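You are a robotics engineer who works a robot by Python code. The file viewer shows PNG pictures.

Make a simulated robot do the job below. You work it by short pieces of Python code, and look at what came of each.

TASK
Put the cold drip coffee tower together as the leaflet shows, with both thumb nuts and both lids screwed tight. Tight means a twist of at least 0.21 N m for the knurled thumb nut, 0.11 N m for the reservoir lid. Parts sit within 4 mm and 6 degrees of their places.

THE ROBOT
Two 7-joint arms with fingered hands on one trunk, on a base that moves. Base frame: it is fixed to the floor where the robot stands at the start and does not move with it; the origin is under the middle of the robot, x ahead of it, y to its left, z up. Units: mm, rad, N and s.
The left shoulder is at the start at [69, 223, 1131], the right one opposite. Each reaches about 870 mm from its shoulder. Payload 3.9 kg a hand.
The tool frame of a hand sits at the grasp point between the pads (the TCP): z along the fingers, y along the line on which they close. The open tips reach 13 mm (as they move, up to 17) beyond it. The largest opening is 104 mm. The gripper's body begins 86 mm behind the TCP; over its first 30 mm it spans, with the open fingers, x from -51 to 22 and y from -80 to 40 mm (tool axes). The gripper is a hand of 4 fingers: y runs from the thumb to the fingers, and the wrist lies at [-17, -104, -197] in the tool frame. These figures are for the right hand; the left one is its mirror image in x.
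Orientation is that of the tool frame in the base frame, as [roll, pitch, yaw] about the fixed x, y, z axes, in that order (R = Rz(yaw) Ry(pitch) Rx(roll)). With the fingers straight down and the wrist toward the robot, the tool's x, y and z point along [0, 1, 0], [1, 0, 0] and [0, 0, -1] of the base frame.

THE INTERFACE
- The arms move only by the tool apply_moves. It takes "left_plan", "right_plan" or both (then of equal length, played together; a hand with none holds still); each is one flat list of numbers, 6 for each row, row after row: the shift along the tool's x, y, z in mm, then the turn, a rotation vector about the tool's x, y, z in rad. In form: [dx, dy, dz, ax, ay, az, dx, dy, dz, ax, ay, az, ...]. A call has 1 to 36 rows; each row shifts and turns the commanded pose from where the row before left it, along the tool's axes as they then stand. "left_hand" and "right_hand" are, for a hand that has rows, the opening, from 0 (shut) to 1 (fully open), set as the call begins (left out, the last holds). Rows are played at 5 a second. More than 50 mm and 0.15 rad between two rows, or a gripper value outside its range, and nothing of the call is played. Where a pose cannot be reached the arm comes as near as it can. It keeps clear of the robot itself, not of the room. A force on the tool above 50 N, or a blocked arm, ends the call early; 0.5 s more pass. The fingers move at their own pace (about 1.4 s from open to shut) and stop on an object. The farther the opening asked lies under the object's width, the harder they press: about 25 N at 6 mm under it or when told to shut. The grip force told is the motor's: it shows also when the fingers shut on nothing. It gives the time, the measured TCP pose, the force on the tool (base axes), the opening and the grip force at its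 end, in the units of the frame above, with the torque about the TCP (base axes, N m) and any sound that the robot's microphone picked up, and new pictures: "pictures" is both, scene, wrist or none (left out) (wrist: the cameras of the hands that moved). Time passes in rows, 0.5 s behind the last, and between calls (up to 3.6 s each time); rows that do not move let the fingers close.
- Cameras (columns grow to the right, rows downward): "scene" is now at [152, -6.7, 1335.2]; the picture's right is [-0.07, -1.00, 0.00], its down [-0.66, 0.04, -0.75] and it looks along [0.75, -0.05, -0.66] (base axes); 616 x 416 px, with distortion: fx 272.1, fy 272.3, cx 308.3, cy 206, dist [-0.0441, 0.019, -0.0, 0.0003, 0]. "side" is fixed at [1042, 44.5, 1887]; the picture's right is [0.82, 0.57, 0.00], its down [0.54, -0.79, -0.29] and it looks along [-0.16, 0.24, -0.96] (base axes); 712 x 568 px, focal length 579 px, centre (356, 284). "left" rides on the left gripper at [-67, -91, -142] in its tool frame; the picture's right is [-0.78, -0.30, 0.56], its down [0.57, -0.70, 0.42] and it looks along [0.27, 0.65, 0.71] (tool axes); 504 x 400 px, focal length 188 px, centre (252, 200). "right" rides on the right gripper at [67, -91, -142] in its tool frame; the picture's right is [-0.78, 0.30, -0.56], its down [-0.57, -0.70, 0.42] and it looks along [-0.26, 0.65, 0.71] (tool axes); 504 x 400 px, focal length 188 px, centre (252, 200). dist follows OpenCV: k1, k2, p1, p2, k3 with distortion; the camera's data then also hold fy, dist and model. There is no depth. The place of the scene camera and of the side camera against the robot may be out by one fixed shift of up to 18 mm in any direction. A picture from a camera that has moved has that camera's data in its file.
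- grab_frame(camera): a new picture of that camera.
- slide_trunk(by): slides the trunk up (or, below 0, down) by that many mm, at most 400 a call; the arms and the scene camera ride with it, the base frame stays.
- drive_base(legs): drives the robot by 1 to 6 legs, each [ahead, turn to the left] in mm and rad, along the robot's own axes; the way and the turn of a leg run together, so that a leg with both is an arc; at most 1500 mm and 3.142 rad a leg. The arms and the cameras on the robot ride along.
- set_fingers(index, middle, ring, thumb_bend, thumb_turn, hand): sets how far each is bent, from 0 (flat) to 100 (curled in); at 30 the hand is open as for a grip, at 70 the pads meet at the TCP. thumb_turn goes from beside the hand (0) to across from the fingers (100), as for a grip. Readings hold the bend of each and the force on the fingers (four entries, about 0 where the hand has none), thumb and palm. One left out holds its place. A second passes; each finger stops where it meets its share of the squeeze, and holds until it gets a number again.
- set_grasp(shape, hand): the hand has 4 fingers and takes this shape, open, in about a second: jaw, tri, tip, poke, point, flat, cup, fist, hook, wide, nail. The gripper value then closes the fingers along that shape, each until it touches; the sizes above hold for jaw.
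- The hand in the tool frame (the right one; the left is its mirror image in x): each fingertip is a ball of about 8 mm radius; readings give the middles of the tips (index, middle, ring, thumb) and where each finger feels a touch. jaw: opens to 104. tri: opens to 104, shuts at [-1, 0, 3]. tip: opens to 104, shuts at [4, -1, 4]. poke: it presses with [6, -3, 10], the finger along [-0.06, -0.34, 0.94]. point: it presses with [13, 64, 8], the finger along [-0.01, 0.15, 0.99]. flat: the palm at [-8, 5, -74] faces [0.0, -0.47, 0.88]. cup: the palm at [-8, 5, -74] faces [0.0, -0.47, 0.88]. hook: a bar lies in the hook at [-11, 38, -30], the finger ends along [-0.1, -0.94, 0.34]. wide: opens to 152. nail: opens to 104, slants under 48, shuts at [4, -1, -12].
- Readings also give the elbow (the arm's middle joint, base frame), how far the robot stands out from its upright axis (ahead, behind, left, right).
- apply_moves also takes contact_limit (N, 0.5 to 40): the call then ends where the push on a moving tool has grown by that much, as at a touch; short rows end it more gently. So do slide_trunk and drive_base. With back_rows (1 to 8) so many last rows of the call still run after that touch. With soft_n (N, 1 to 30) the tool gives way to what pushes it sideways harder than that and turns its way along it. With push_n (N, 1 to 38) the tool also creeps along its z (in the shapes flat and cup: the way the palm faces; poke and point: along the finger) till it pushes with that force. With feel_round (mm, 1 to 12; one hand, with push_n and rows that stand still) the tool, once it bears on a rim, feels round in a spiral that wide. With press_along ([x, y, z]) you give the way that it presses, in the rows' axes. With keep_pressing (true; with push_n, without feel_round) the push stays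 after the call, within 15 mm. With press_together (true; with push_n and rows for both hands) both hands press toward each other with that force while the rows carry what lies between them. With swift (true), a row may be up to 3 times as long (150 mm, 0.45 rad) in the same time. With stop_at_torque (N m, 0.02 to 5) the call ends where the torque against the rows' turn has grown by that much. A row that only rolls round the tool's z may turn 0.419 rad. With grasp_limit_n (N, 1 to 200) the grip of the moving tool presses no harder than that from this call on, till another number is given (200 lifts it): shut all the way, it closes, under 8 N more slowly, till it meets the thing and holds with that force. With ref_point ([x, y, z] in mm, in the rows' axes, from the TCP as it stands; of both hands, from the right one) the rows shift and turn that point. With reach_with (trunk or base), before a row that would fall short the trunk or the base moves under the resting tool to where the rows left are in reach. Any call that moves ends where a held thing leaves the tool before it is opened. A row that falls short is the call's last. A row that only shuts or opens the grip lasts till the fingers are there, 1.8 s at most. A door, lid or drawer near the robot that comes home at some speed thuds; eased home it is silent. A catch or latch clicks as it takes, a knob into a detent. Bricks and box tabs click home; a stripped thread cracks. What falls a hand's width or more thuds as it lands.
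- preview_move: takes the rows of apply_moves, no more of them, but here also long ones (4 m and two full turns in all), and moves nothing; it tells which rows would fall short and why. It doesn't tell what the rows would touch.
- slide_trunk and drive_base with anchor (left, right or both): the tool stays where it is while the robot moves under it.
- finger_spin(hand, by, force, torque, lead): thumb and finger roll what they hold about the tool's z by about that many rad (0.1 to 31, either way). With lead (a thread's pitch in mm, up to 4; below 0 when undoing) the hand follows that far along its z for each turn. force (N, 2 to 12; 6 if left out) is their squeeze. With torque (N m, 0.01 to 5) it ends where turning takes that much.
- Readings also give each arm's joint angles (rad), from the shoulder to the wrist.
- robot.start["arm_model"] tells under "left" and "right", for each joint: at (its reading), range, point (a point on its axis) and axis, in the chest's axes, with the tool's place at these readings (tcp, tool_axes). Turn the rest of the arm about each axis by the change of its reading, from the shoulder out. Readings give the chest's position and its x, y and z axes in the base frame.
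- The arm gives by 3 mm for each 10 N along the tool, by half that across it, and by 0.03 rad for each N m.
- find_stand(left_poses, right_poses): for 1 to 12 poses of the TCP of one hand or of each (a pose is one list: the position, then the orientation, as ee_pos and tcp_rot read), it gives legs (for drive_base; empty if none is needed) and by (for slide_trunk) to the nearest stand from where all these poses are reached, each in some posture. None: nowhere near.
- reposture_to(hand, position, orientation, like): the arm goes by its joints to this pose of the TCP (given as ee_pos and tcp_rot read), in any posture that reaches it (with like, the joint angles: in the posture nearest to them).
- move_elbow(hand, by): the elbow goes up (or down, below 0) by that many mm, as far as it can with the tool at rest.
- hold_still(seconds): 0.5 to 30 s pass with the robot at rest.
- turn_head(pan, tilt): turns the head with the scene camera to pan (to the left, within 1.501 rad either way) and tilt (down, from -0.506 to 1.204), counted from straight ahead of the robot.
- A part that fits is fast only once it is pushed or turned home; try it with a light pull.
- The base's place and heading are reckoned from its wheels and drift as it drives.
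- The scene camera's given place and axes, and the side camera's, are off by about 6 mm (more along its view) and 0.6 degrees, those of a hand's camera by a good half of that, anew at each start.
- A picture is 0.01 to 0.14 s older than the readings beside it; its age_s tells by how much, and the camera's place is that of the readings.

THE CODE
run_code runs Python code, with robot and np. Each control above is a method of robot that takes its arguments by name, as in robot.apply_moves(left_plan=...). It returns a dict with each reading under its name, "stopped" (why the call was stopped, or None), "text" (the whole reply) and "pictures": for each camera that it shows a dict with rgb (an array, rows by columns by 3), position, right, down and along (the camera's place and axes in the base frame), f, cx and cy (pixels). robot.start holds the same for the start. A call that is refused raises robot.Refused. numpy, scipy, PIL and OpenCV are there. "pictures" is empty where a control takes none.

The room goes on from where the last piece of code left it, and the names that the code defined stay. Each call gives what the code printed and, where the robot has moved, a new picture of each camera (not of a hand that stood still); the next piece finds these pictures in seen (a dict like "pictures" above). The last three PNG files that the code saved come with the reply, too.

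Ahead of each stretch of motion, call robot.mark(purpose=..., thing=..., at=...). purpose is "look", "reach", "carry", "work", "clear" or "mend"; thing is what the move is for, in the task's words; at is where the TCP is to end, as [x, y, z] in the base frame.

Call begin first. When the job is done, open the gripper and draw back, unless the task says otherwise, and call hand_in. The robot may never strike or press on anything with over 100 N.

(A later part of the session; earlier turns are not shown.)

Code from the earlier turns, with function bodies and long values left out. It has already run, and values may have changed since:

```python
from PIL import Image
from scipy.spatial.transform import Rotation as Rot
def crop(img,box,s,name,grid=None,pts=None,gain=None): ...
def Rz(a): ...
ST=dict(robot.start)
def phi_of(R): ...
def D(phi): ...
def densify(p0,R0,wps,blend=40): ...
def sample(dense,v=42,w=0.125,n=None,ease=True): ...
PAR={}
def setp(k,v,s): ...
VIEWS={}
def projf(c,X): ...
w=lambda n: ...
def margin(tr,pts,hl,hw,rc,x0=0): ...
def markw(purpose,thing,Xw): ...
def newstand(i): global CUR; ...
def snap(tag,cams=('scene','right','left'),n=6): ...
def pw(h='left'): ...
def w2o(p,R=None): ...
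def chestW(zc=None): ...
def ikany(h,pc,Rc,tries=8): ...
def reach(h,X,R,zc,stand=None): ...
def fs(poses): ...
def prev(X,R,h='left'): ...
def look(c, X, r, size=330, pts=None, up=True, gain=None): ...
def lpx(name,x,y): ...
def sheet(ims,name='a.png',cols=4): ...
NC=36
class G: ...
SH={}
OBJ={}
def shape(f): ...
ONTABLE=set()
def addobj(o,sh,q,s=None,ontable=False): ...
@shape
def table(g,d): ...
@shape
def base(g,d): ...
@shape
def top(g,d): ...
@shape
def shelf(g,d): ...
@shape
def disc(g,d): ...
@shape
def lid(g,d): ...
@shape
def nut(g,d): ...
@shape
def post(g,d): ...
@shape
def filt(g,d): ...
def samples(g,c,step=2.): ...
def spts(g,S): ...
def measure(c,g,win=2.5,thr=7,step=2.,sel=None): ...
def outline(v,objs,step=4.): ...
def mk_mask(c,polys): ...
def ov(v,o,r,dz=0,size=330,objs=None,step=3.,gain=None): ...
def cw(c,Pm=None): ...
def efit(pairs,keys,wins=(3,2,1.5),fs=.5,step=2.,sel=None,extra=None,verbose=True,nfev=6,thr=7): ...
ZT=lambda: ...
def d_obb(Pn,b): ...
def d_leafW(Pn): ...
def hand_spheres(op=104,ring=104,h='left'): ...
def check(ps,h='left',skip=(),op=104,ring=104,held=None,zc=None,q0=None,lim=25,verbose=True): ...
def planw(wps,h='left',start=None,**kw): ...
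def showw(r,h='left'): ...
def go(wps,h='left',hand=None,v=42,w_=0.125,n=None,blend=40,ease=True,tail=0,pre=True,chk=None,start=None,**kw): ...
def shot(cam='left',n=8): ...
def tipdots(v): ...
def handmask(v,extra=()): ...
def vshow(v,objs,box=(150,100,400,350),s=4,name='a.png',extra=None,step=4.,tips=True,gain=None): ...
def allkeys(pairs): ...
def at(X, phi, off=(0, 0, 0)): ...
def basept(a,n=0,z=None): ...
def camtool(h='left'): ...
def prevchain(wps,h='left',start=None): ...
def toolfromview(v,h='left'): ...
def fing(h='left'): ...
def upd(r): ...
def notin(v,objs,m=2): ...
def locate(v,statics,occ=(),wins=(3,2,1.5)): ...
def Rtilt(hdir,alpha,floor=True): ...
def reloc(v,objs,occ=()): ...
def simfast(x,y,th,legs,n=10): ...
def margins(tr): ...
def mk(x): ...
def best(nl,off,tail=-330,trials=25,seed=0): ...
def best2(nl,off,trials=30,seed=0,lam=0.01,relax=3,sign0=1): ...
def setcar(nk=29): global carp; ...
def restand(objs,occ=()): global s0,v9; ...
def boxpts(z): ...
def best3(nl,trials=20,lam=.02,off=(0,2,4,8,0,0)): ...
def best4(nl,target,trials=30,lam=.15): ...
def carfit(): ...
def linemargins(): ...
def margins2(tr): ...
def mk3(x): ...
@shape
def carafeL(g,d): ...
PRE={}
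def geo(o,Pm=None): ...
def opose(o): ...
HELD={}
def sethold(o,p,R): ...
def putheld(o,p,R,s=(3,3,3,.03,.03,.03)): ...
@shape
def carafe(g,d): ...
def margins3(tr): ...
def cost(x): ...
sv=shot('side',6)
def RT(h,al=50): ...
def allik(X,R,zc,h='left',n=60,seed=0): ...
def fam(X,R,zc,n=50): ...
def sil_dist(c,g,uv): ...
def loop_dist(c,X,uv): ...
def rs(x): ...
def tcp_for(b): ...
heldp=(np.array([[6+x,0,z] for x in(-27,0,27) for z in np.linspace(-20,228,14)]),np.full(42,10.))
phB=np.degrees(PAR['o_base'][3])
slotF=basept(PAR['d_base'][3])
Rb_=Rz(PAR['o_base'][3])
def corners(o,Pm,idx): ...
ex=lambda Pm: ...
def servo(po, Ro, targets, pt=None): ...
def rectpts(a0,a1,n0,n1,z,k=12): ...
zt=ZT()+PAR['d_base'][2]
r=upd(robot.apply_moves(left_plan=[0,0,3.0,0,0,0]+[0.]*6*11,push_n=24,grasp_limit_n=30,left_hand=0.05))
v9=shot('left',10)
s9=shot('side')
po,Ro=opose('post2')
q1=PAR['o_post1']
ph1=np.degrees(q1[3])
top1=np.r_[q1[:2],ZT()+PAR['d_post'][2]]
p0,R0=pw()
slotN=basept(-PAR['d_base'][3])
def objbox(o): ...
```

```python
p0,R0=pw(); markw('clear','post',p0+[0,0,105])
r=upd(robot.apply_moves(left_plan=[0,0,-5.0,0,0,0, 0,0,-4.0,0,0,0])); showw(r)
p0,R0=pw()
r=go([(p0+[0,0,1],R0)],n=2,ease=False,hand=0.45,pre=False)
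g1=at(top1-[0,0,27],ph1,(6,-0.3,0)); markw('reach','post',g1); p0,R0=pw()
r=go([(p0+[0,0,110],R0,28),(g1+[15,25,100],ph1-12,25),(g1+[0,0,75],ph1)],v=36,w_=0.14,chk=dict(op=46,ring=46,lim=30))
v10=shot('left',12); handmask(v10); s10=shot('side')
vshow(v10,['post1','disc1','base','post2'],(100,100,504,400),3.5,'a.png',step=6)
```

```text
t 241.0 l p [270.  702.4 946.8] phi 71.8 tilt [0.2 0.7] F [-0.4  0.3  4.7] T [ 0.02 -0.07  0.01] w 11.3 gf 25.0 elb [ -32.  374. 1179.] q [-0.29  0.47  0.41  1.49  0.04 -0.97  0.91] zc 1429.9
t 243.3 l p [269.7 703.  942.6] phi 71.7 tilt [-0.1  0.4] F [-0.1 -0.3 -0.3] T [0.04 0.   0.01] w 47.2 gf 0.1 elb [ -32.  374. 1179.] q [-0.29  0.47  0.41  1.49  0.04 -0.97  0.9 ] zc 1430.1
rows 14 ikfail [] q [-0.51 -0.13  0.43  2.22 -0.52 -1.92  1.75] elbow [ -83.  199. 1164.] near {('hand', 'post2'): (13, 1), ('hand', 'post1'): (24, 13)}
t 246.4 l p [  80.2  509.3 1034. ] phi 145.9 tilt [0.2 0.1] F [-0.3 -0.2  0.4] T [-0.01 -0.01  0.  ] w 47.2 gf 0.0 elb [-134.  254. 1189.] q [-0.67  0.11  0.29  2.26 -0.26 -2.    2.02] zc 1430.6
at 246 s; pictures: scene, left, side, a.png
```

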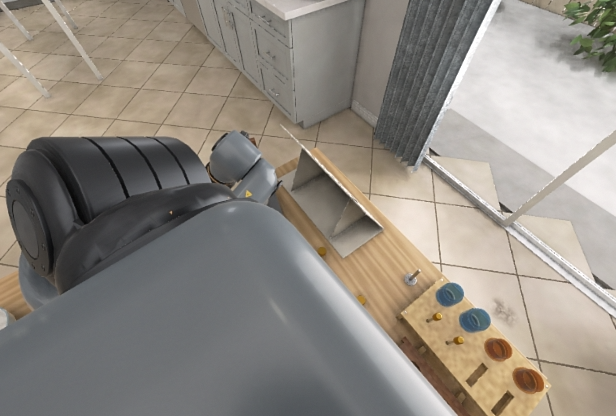

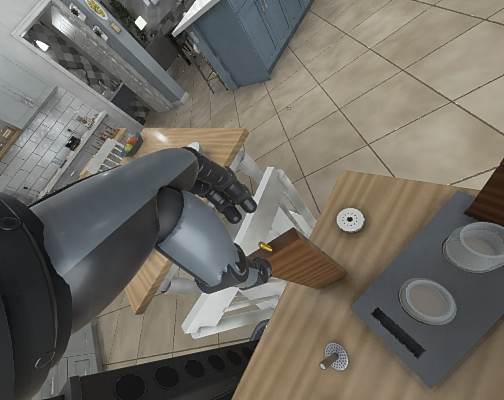

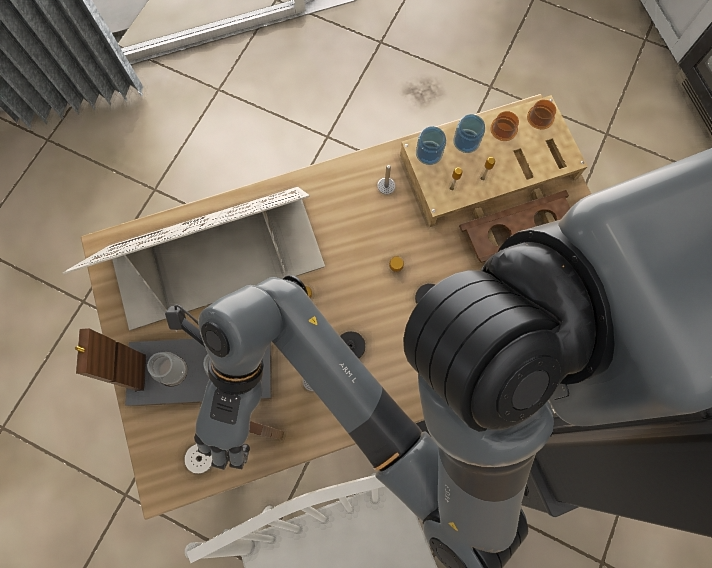

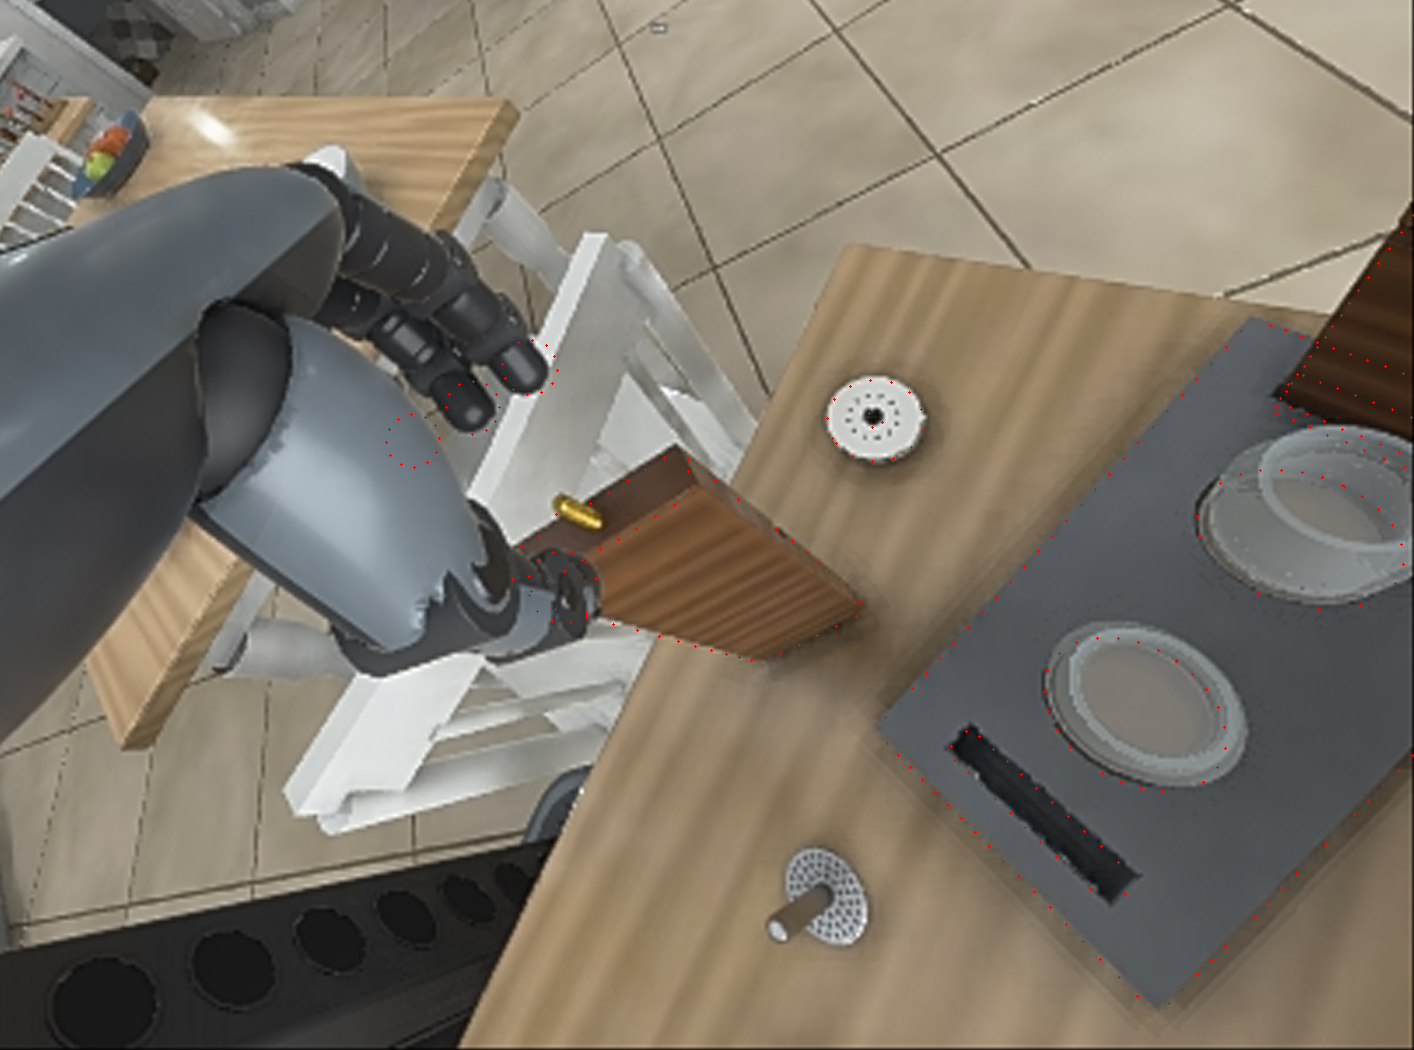

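```python
locate(v10,['base','disc1','f1'],occ=['car1','car2','post2','post1'])
print(efit([(v10,'post1')],['o_post1'],wins=(2,1.5),fs=.4))
@shape
def rim(g,d): g.part(g.circ(d[0],0),g.circ(d[0],-0.5))
setp('d_rim',[23.2],[.5])
for nm,a_ in (('rim1',52.05),('rim2',-52.05)): addobj(nm,'rim',basept(a_,0,818),[2,2,4])
prs=[(v,o) for v in ('L79','L81',v10,'L74') for o in ('rim1','rim2')]+[('S62','rim1'),('S70','rim1'),('L71','rim1')]
print(efit(prs,['o_rim1','o_rim2','d_rim'],wins=(2,1.2),fs=.3,thr=4))
for o in('rim1','rim2'): print(o,Rb_.T@(PAR['o_'+o]-basept(0)))
sheet([look(v,basept(0,0,810),110,450,pts=[geo('rim1').X[:NC],geo('rim2').X[:NC]]) for v in ('L79','L81',v10,'L74')],'a.png',4)
OBJ.pop('rim1'); OBJ.pop('rim2')
q1=PAR['o_post1']; ph1=np.degrees(q1[3])-2.4; top1=np.r_[q1[:2],ZT()+PAR['d_post'][2]]
pt,Rt=toolfromview(v10); e=pt-pw()[0]; print(e)
g1=at(top1-[0,0,27],ph1,(6,0,0))-e; markw('reach','post',g1)
r=go([(g1+[0,0,45],ph1,20),(g1,ph1)],v=25,hand=0.34)
r=go([(g1,ph1)],n=3,ease=False,hand=0.085,grasp_limit_n=20,pre=False,start=(g1,D(ph1))); fing()
```

```text
view L83 [ 0.27  -2.364 -0.613  0.001 -0.001 -0.002] {'base': (270, 0.11), 'disc1': (48, 0.11), 'f1': (46, 0.25)}
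  o_post1 [ 77.774 503.977   0.      2.556]
{('L83', 'post1'): (117, 0.07)}
  o_rim1 [245.128 642.911 819.841]
  o_rim2 [216.124 544.118 820.549]
  d_rim [22.91]
{('L79', 'rim1'): (56, 0.12), ('L79', 'rim2'): (19, 0.1), ('L81', 'rim1'): (69, 0.46), ('L83', 'rim1'): (48, 0.21), ('L83', 'rim2'): (71, 0.22), ('L74', 'rim1'): (34, 0.1), ('L74', 'rim2'): (21, 0.14), ('S62', 'rim1'): (40, 0.11), ('S70', 'rim1'): (40, 0.15), ('L71', 'rim1'): (58, 0.26)}
rim1 [51.525 -0.418 76.074]
rim2 [-51.433   0.575  76.782]
[-0.237 -2.521 -1.479]
t 247.8 l p [ 80.5 511.6 960.2] phi 144.0 tilt [0.  0.2] F [ 0.2 -0.9  0. ] T [-0.    0.02 -0.01] w 33.7 gf 0.0 elb [-146.  275. 1203.] q [-0.71  0.21  0.17  2.08 -0.18 -1.82  2.19] zc 1430.2
t 249.5 l p [ 80.3 511.7 960.7] phi 144.0 tilt [0.  0.2] F [1.4 0.9 0. ] T [ 0.06 -0.01 -0.02] w 11.2 gf 13.0 elb [-146.  275. 1203.] q [-0.71  0.21  0.17  2.08 -0.18 -1.82  2.19] zc 1430.2
  tips [[-7.8, 14.0, 4.1], [10.6, 14.2, 2.4], [30.5, 11.8, 0.1], [-0.1, -13.9, 2.7]] touch [[-7.8, 9.0, 3.9], [11.2, 7.1, 2.1], [30.1, 5.6, 1.0], [0.5, -8.5, 3.0]] ff [8.5, 2.7, 2.6, 0.0, 13.8, 0.1] bend [65.0, 66.0, 67.0, 66.0, 100.0]
at 250 s; pictures: scene, left, side, a.png
```

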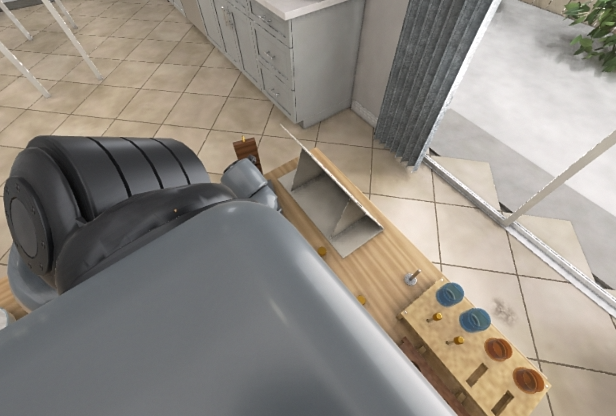

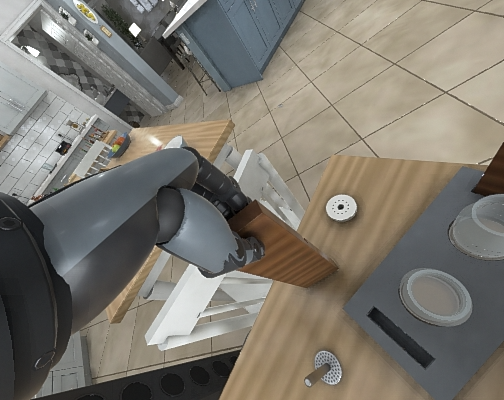

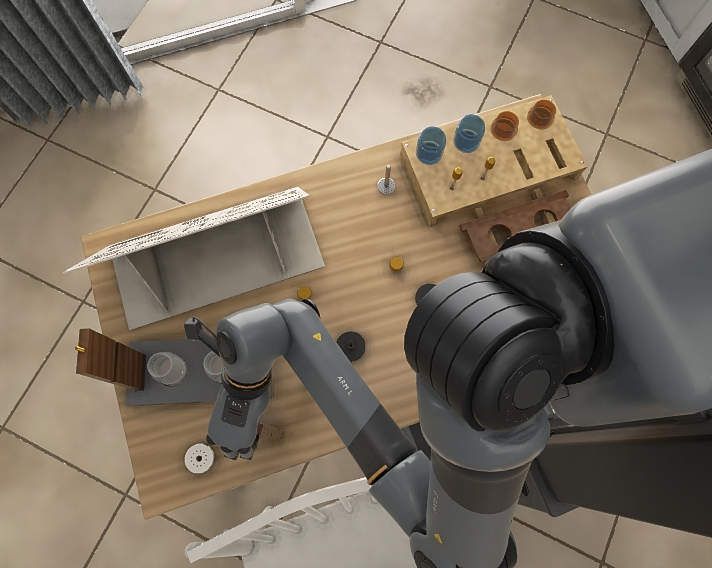

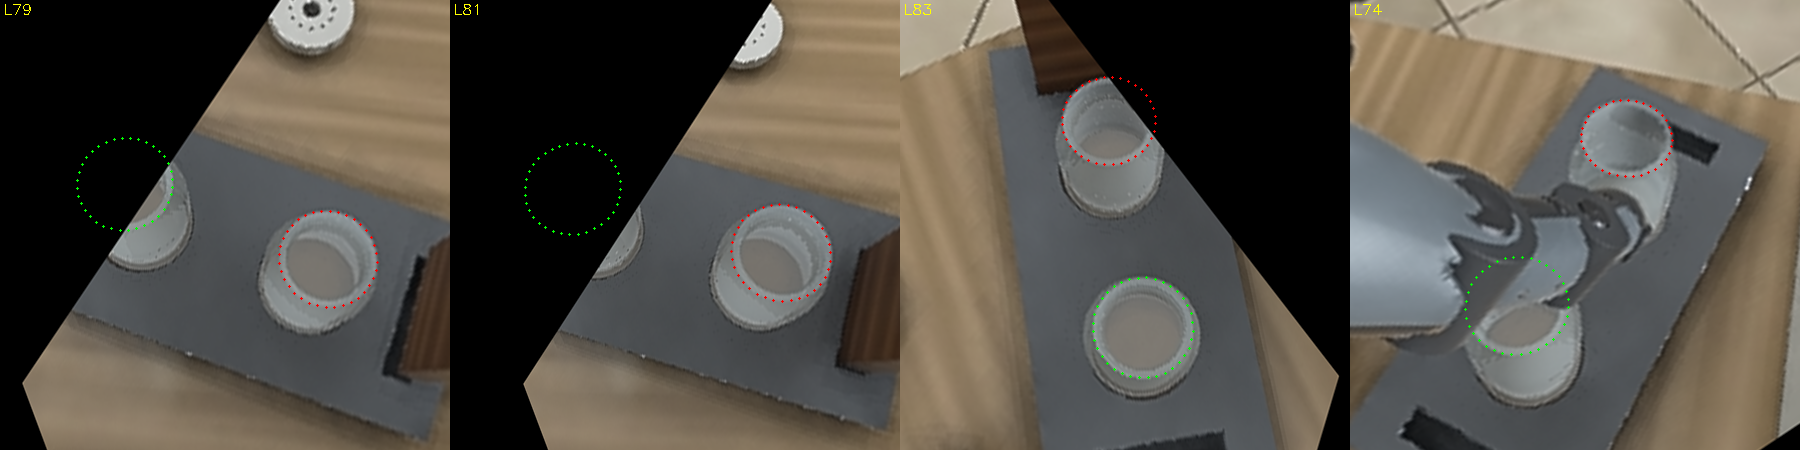

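```python
v11=shot('left',10); handmask(v11); locate(v11,['base','disc1','f1'],occ=['car1','car2','post2','post1'])
efit([(v11,'post1')],['o_post1'],wins=(2.5,1.5),fs=.4)
pt,Rt=toolfromview(v11); sethold('post1',pt,Rt); print(HELD['post1'],pt-pw()[0])
tb,Rh=HELD['post1']; yawoff=phi_of(Rt)-np.degrees(PAR['o_post1'][3]); print(yawoff)
phN=phB+yawoff; pS=at(slotN+[0,0,20],phN,tb); p0=pw()[0]
wps=[(p0+[0,0,48],ph1,22),(np.r_[(p0[:2]+pS[:2])/2+[8,-14],pS[2]+8],phN+15,40),(pS,phN)]
markw('carry','post',pS-[0,0,34])
r=go(wps,v=26,w_=0.11,hand=0.05,grasp_limit_n=20,chk=dict(op=15,ring=15,held=heldp,skip=('post1','table'),lim=45)); fing()
```

```text
view L85 [ 0.243 -1.517  0.435  0.001 -0.002 -0.003] {'base': (303, 0.11), 'disc1': (54, 0.14), 'f1': (58, 0.28)}
  o_post1 [ 77.679 504.248   0.      2.575]
(array([  6.753,  -0.95 , 238.076]), array([[ 0.064,  0.998, -0.005],
       [ 0.998, -0.064,  0.001],
       [ 0.001, -0.005, -1.   ]])) [ 0.1   -2.496 -0.558]
-3.6535248720591937
rows 15 ikfail [] q [-0.88  0.67 -0.06  2.28 -0.18 -1.24  1.6 ] elbow [-181.  380. 1281.] near {('held', 'base'): (20, 14), ('held', 'car2'): (15, 14)}
t 252.9 l p [207.9 480.6 999.9] phi 70.6 tilt [ 0.1 -0.5] F [-0.2  0.3 -2.9] T [ 0.01  0.03 -0.01] w 10.7 gf 20.1 elb [-183.  381. 1280.] q [-0.88  0.67 -0.05  2.28 -0.17 -1.24  1.6 ] zc 1429.2
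  tips [[-7.8, 14.0, 4.1], [11.1, 12.9, 3.9], [30.5, 11.8, 0.1], [0.2, -13.9, 2.8]] touch [[-8.3, 9.0, 3.8], [11.7, 6.8, 2.2], [29.7, 6.5, -0.1], [-0.1, -7.5, 3.1]] ff [11.3, 4.1, 3.1, 0.1, 18.5, 0.0] bend [65.0, 66.0, 67.0, 66.0, 100.0]
at 253 s; pictures: scene, left, side
```

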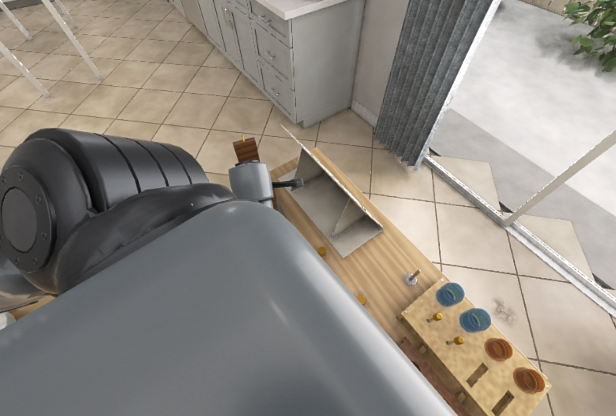

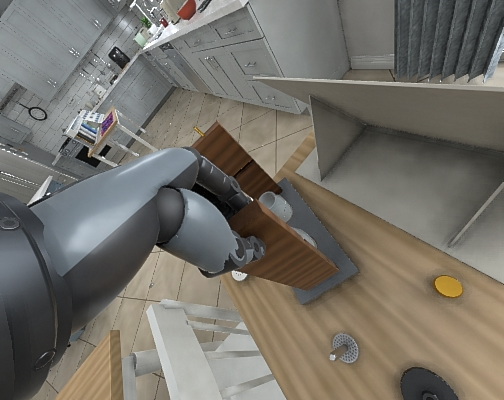

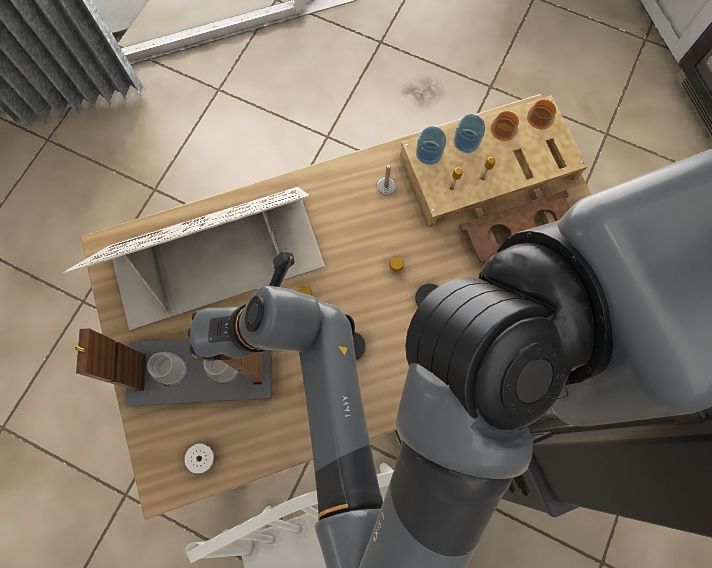

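```python
v12=shot('left',12); s12=shot('side'); handmask(v12)
putheld('post1',*pw())
locate(v12,['base','f1','lid1'],occ=['car1','car2','post2','post1'])
pt,Rt=toolfromview(v12); print(pt-pw()[0],Rot.from_matrix(Rt@pw()[1].T).as_rotvec()); putheld('post1',pt,Rt,s=(3,3,.7,.02,.02,.02))
mk_mask(VIEWS[s12],[[(180,290),(360,280),(380,450),(300,450),(298,354),(250,352),(225,360),(185,360)]])
print(efit([(v12,'post1'),(s12,'post1')],['o_post1'],wins=(3,2,1.5),fs=.4))
po,Ro=opose('post1'); print('foot in base frame',Rb_.T@(po-slotN),'axes',(Rb_.T@Ro).round(3))
a=vshow(v12,['post1','base'],(240,190,370,310),7.5,None,step=3,tips=False,gain=.7)
b=vshow(s12,['post1','base'],(215,340,285,404),14,None,step=3,gain=.7)
Image.fromarray(np.hstack([a[:890],b[:890]])).save('a.png')
```

```text
view L86 [-0.566  0.038 -0.724 -0.002 -0.002 -0.002] {'base': (189, 0.18), 'f1': (45, 0.11), 'lid1': (45, 0.17)}
[-0.213  0.416 -0.244] [-0.002 -0.001 -0.001]
  o_post1 [199.61  478.545 762.079   0.064  -0.01    0.01 ]
{('L86', 'post1'): (114, 0.11), ('S87', 'post1'): (36, 0.18)}
foot in base frame [-5.043 -1.399 18.312] axes [[ 0.998 -0.063  0.022]
 [ 0.063  0.998 -0.005]
 [-0.021  0.007  1.   ]]
at 253 s; pictures: a.png
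```

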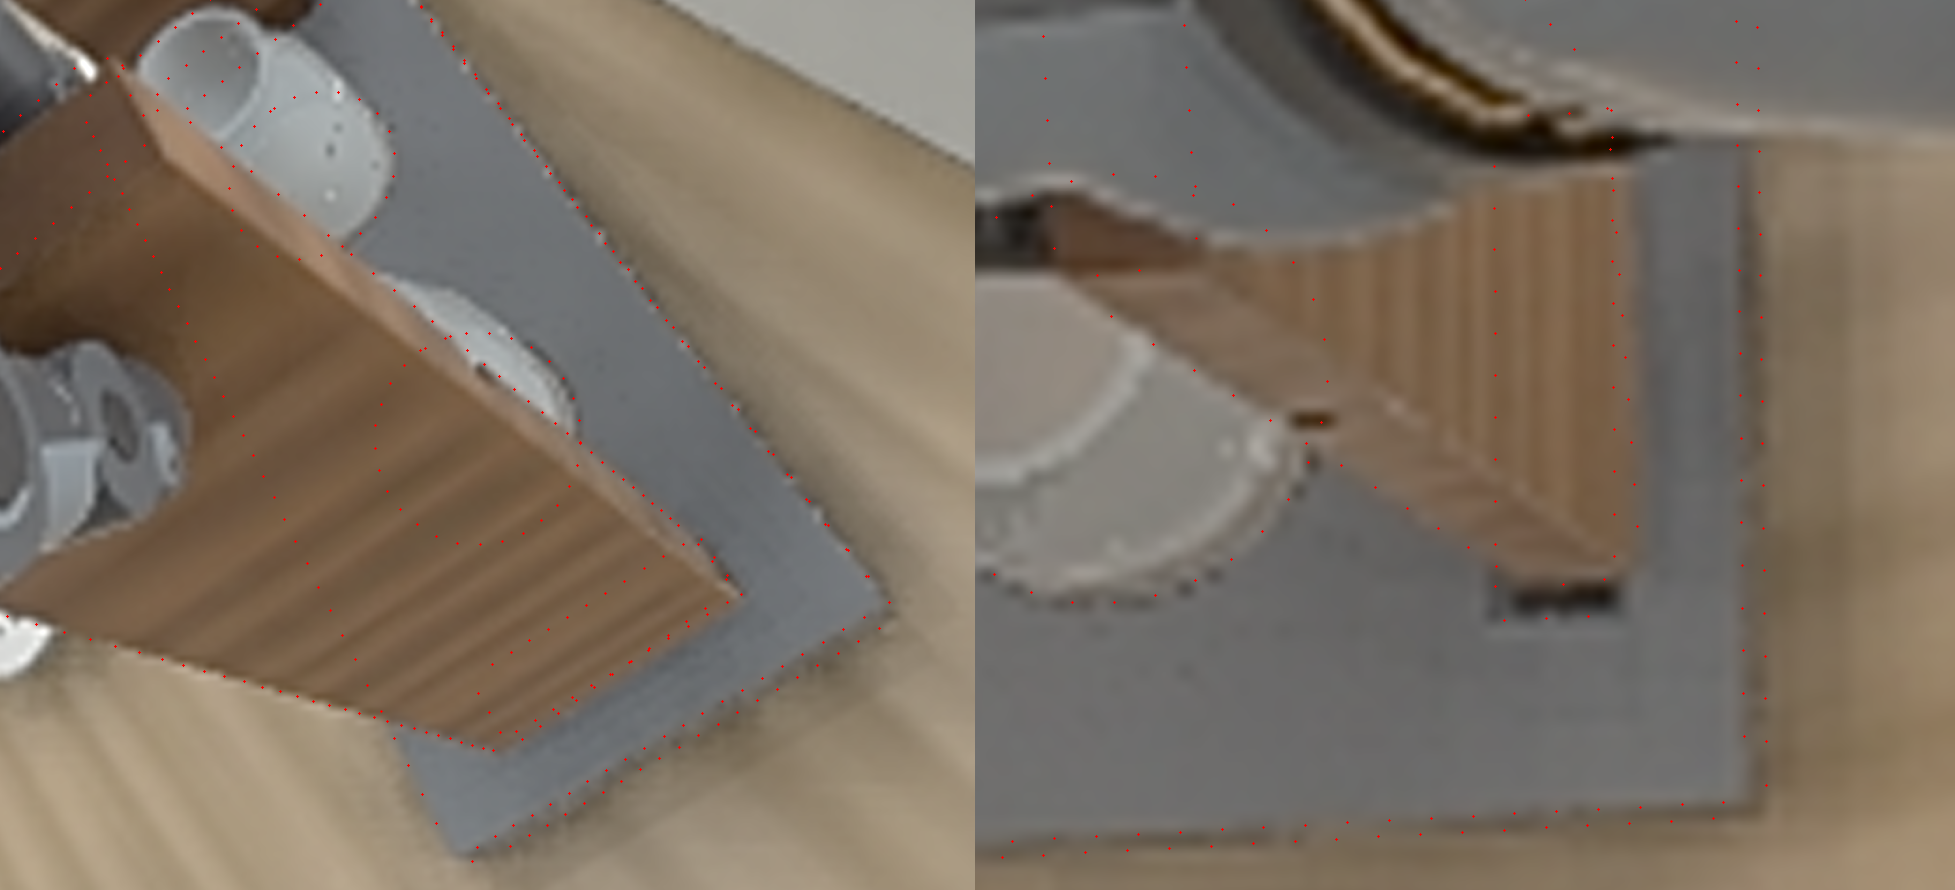

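```python
fitA=PAR['o_post1'].copy()
def two(): 
    a=vshow(v12,['post1'],(290,250,350,300),12,None,step=2,tips=False,gain=.7); b=vshow(s12,['post1'],(215,345,275,395),12,None,step=2,gain=.7); return np.hstack([a,b])
A_=two()
putheld('post1',pt,Rt,s=(3,3,.7,.003,.03,.03))
print(efit([(v12,'post1'),(s12,'post1')],['o_post1'],wins=(4,3,2,1.5),fs=.4))
po,Ro=opose('post1'); print('foot in base frame',Rb_.T@(po-slotN),'axes',(Rb_.T@Ro).round(3))
Image.fromarray(np.vstack([A_,two()])).save('a.png')
```

```text
o_post1 [199.41  476.701 762.584   0.004  -0.012   0.01 ]
{('L86', 'post1'): (115, 0.12), ('S87', 'post1'): (36, 0.14)}
foot in base frame [-6.871 -1.709 18.818] axes [[ 1.    -0.003  0.024]
 [ 0.003  1.    -0.006]
 [-0.024  0.006  1.   ]]
at 253 s; pictures: a.png
```

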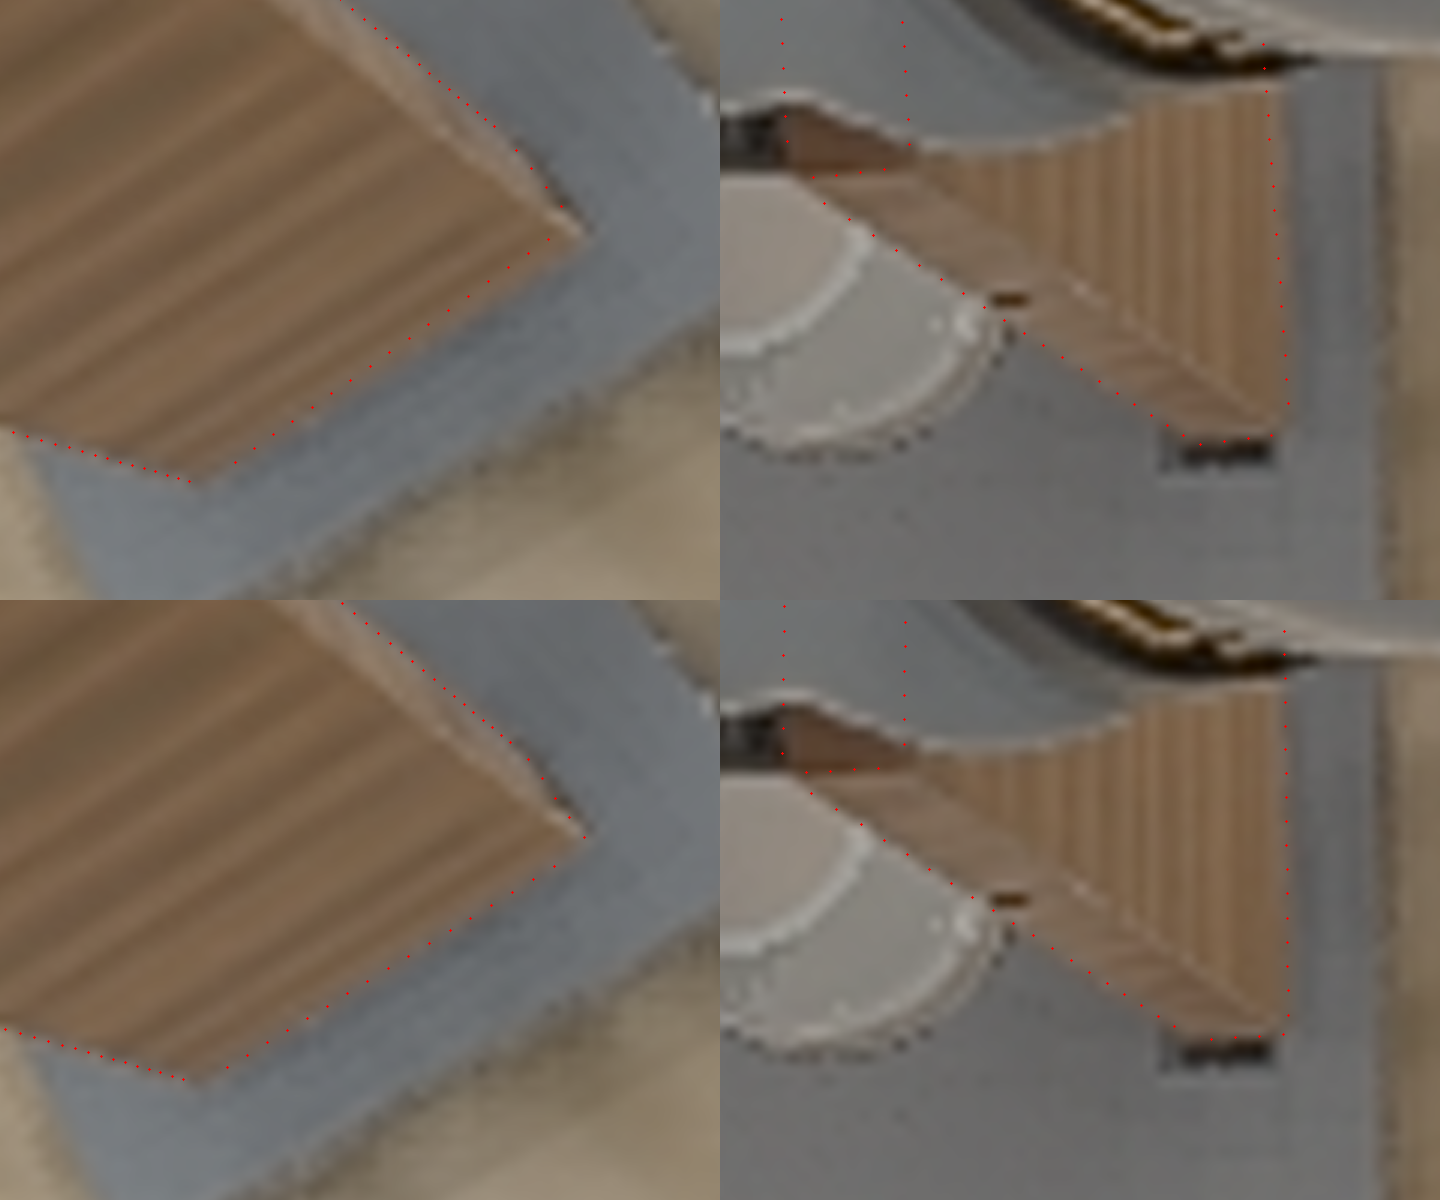

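```python
po,Ro=opose('post1'); po=po+Rb_@[-0.2,0,0]
wps=servo(po,Ro,[(slotN+[0,0,9],Rb_,2),(slotN+[0,0,-22],Rb_)],pt)
markw('carry','post',wps[-1][0]+[0,0,8]); pb=pw()[0]
r=go(wps,v=4.,w_=0.01,ease=False,contact_limit=5); fing(); print('foot z rel. base top',18.8+pw()[0][2]-pb[2])
```

```text
t 254.9 l p [205.7 484.  982.9] phi 70.7 tilt [0.4 0.8] F [-0.3  0.5 -0.1] T [-0.01 -0.01  0.  ] w 10.1 gf 19.9 elb [-177.  375. 1277.] q [-0.87  0.66 -0.09  2.22 -0.24 -1.19  1.64] zc 1429.9
   > stopped in row 7 (left hand): the force on the tool changed by as much as was asked; the commanded pose now lies on the row's line, as far along as the tool got
  tips [[-7.8, 14.0, 4.1], [11.1, 12.9, 3.9], [30.2, 11.8, 0.2], [0.9, -13.0, 2.7]] touch [[-8.4, 9.2, 3.8], [10.0, 6.8, 4.3], [29.8, 5.6, 0.7], [0.2, -7.2, 3.4]] ff [11.1, 4.1, 3.4, 0.0, 18.7, 0.0] bend [65.0, 66.0, 67.0, 66.0, 100.0]
foot z rel. base top 1.7999999999999545
at 255 s; pictures: scene, left, side
```

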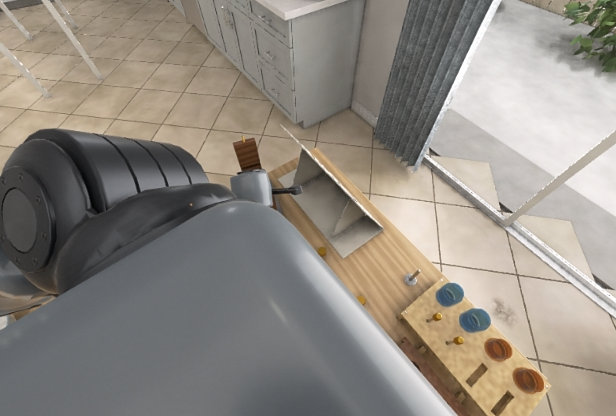

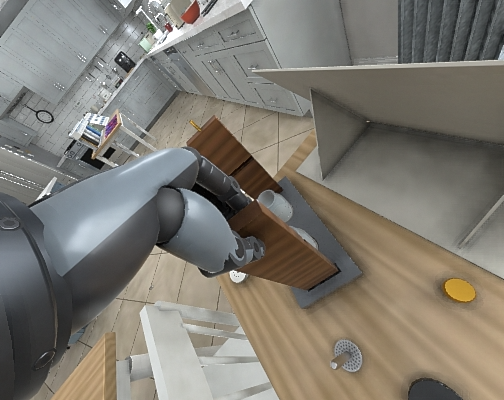

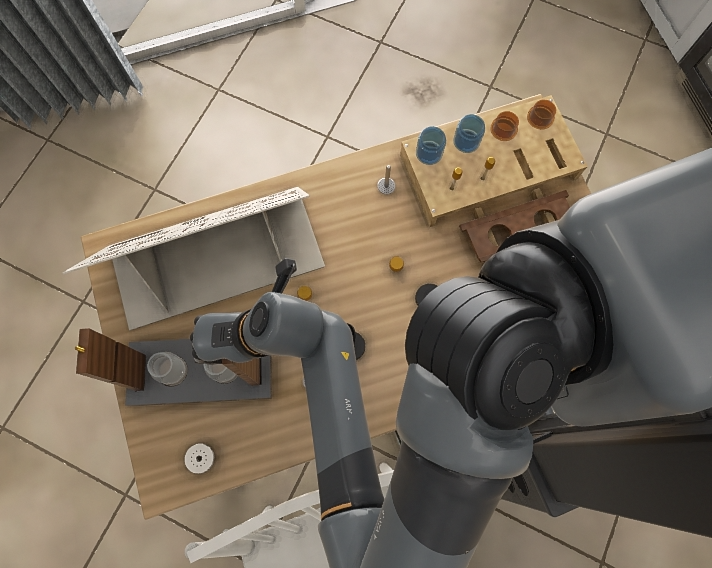

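```python
sethold('post1',pt,Rt)
def remeasure(o,statics,occ,side=None,s=(3,3,.7,.003,.03,.03),wins=(4,3,2,1.5),extra_mask=(),sel=None,thr=7):
    global pt,Rt,vv,sv
    vv=shot('left',12); sv=shot('side'); handmask(vv,extra_mask); putheld(o,*pw())
    locate(vv,statics,occ=list(occ)+[o]); pt,Rt=toolfromview(vv); print('  tool by view - reading',(pt-pw()[0]).round(1),Rot.from_matrix(Rt@pw()[1].T).as_rotvec().round(4)); putheld(o,pt,Rt,s=s)
    prs=[(vv,o)]
    if side is not None: mk_mask(VIEWS[sv],side); prs.append((sv,o))
    print(efit(prs,['o_'+o],wins=wins,fs=.4,sel=sel,thr=thr)); return opose(o)
po,Ro=remeasure('post1',['base','f1','lid1'],['car1','car2','post2'],side=[[(180,290),(360,280),(380,450),(300,450),(298,358),(250,357),(225,364),(185,364)]])
print('foot in base frame',Rb_.T@(po-slotN),'axes',(Rb_.T@Ro).round(3))
a=vshow(vv,['post1'],(290,250,370,310),11,None,step=2,tips=False,gain=.7,extra=rectpts(-122.3,-105.7,-35.4,35.4,zt)); b=vshow(sv,['post1'],(215,345,275,400),12,None,step=2,gain=.7,extra=rectpts(-122.3,-105.7,-35.4,35.4,zt))
Image.fromarray(np.hstack([a[:660],b[:660]])).save('a.png')
```

```text
view L88 [ 0.733  0.391 -0.234 -0.003 -0.002 -0.003] {'base': (203, 0.17), 'f1': (53, 0.14), 'lid1': (33, 0.18)}
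  tool by view - reading [-0.  -0.1 -0. ] [-0.001 -0.003 -0.003]
  o_post1 [198.062 486.295 745.356   0.001   0.003   0.003]
{('L88', 'post1'): (111, 0.11), ('S89', 'post1'): (32, 0.2)}
foot in base frame [1.993 2.202 1.589] axes [[ 1.    -0.005 -0.003]
 [ 0.005  1.    -0.009]
 [ 0.003  0.009  1.   ]]
at 255 s; pictures: a.png
```

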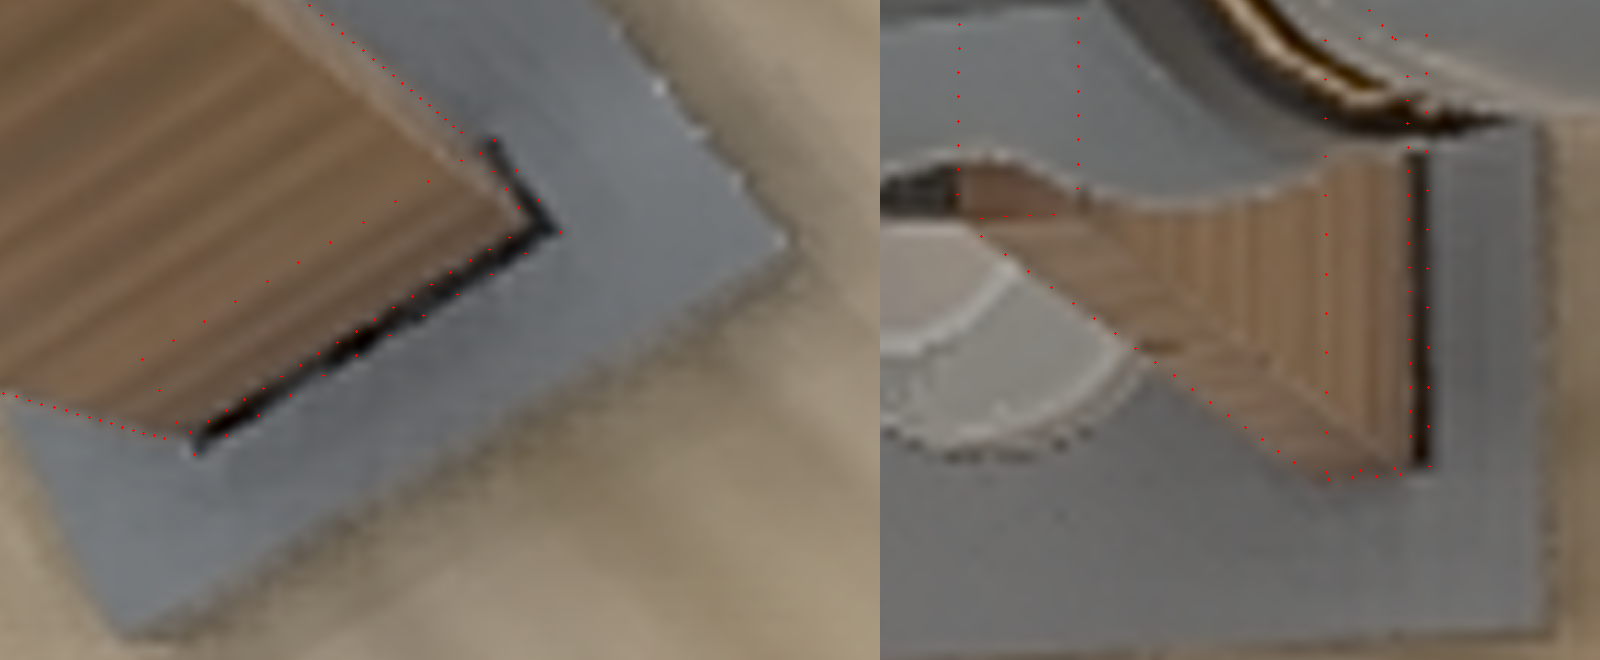

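```python
p0,R0=pw(); d=Rb_@[-2.2,-2.3,0]
markw('carry','post',p0+d-[0,0,14])
r=go([(p0+[0,0,4]+d*0.5,R0,0),(p0+d+[0,0,4],R0,0),(p0+d-[0,0,21],R0)],v=3.5,ease=False,contact_limit=5); fing(); print('sunk',pw()[0]-p0)
```

```text
t 257.4 l p [207.9 482.5 967.7] phi 70.7 tilt [0.4 0.8] F [-0.8  0.1 -1.4] T [-0.01  0.01 -0.02] w 10.1 gf 20.3 elb [-175.  371. 1265.] q [-0.84  0.62 -0.11  2.17 -0.27 -1.17  1.64] zc 1429.3
   > stopped in row 9 (left hand): the force on the tool changed by as much as was asked; the commanded pose now lies on the row's line, as far along as the tool got
  tips [[-7.5, 13.0, 3.3], [11.1, 12.9, 3.9], [30.2, 11.8, 0.2], [0.9, -13.0, 2.7]] touch [[-8.3, 8.9, 3.7], [10.4, 7.0, 4.5], [30.2, 6.4, -0.4], [-0.4, -8.8, 2.5]] ff [10.9, 4.0, 3.6, 0.0, 18.6, 0.1] bend [66.0, 66.0, 67.0, 66.0, 100.0]
sunk [  2.269  -1.52  -15.2  ]
at 257 s; pictures: scene, left, side
```

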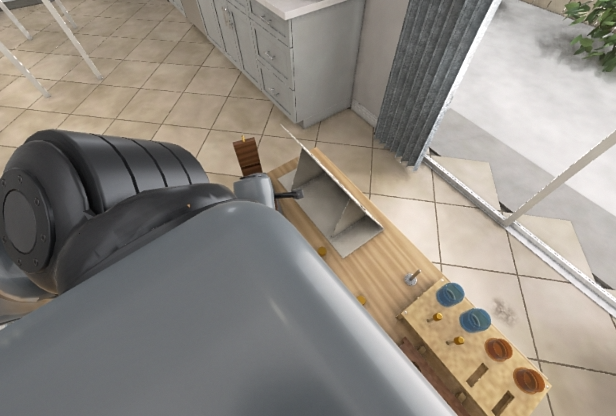

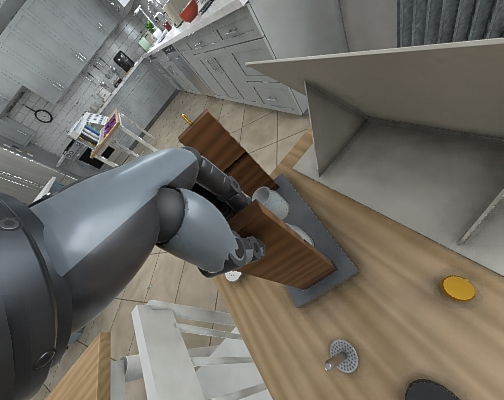

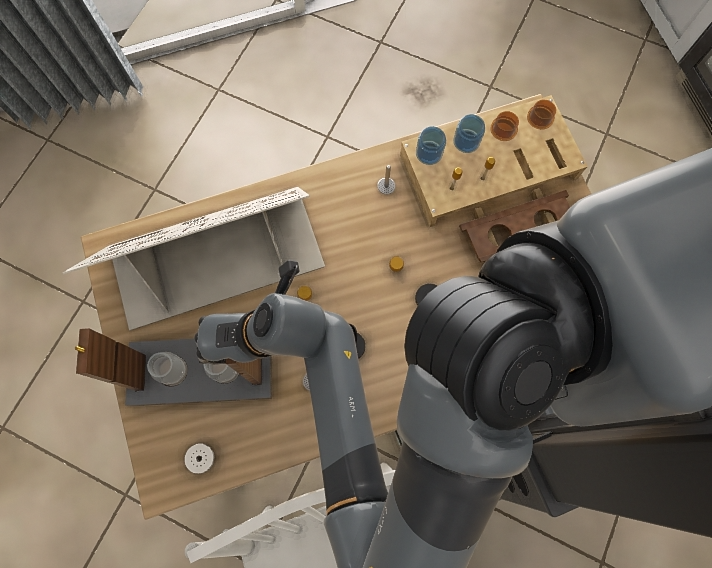

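```python
PRE.pop('post1'); setp('o_post1',np.r_[slotN[:2],slotN[2]-14.8,PAR['o_base'][3],0,0],[1,1,1,.02,.02,.02])
s13=shot('side'); c13=shot('scene')
crop(VIEWS['S68'],(385,80,615,300),6,'a.png',grid=20)
X=np.array([400,-120,770.])
vs=[v for v in VIEWS if VIEWS[v]['cam']!='side' and (lambda c,p: (np.dot(X-c['position'],c['along'])>100) and 20<p[0]<c['rgb'].shape[1]-20 and 20<p[1]<c['rgb'].shape[0]-10)(w(v),projf(w(v),X)[0])]
print([(v,w(v)['position'].round(0).tolist()) for v in vs])
sheet([look(v,X,220,440) for v in vs if np.linalg.norm(w(v)['position']-X)<900][:12],'b.png',4)
```

```text
[('C0', [669.0, 927.0, 1321.0]), ('L0', [805.0, 411.0, 1015.0]), ('L1', [649.0, 631.0, 1042.0]), ('C3', [-170.0, -11.0, 1621.0]), ('R3', [258.0, -102.0, 1367.0]), ('C4', [-63.0, 39.0, 1621.0]), ('R4', [314.0, -185.0, 1367.0]), ('C5', [-45.0, 7.0, 1621.0]), ('R5', [282.0, -283.0, 1365.0]), ('C6', [93.0, 4.0, 1621.0]), ('C12', [34.0, 62.0, 1602.0]), ('R51', [-28.0, -490.0, 1368.0]), ('R58', [197.0, -193.0, 1366.0]), ('C64', [72.0, 73.0, 1602.0]), ('C73', [71.0, 73.0, 1407.0]), ('C91', [71.0, 74.0, 1601.0])]
at 257 s; pictures: a.png, b.png
```

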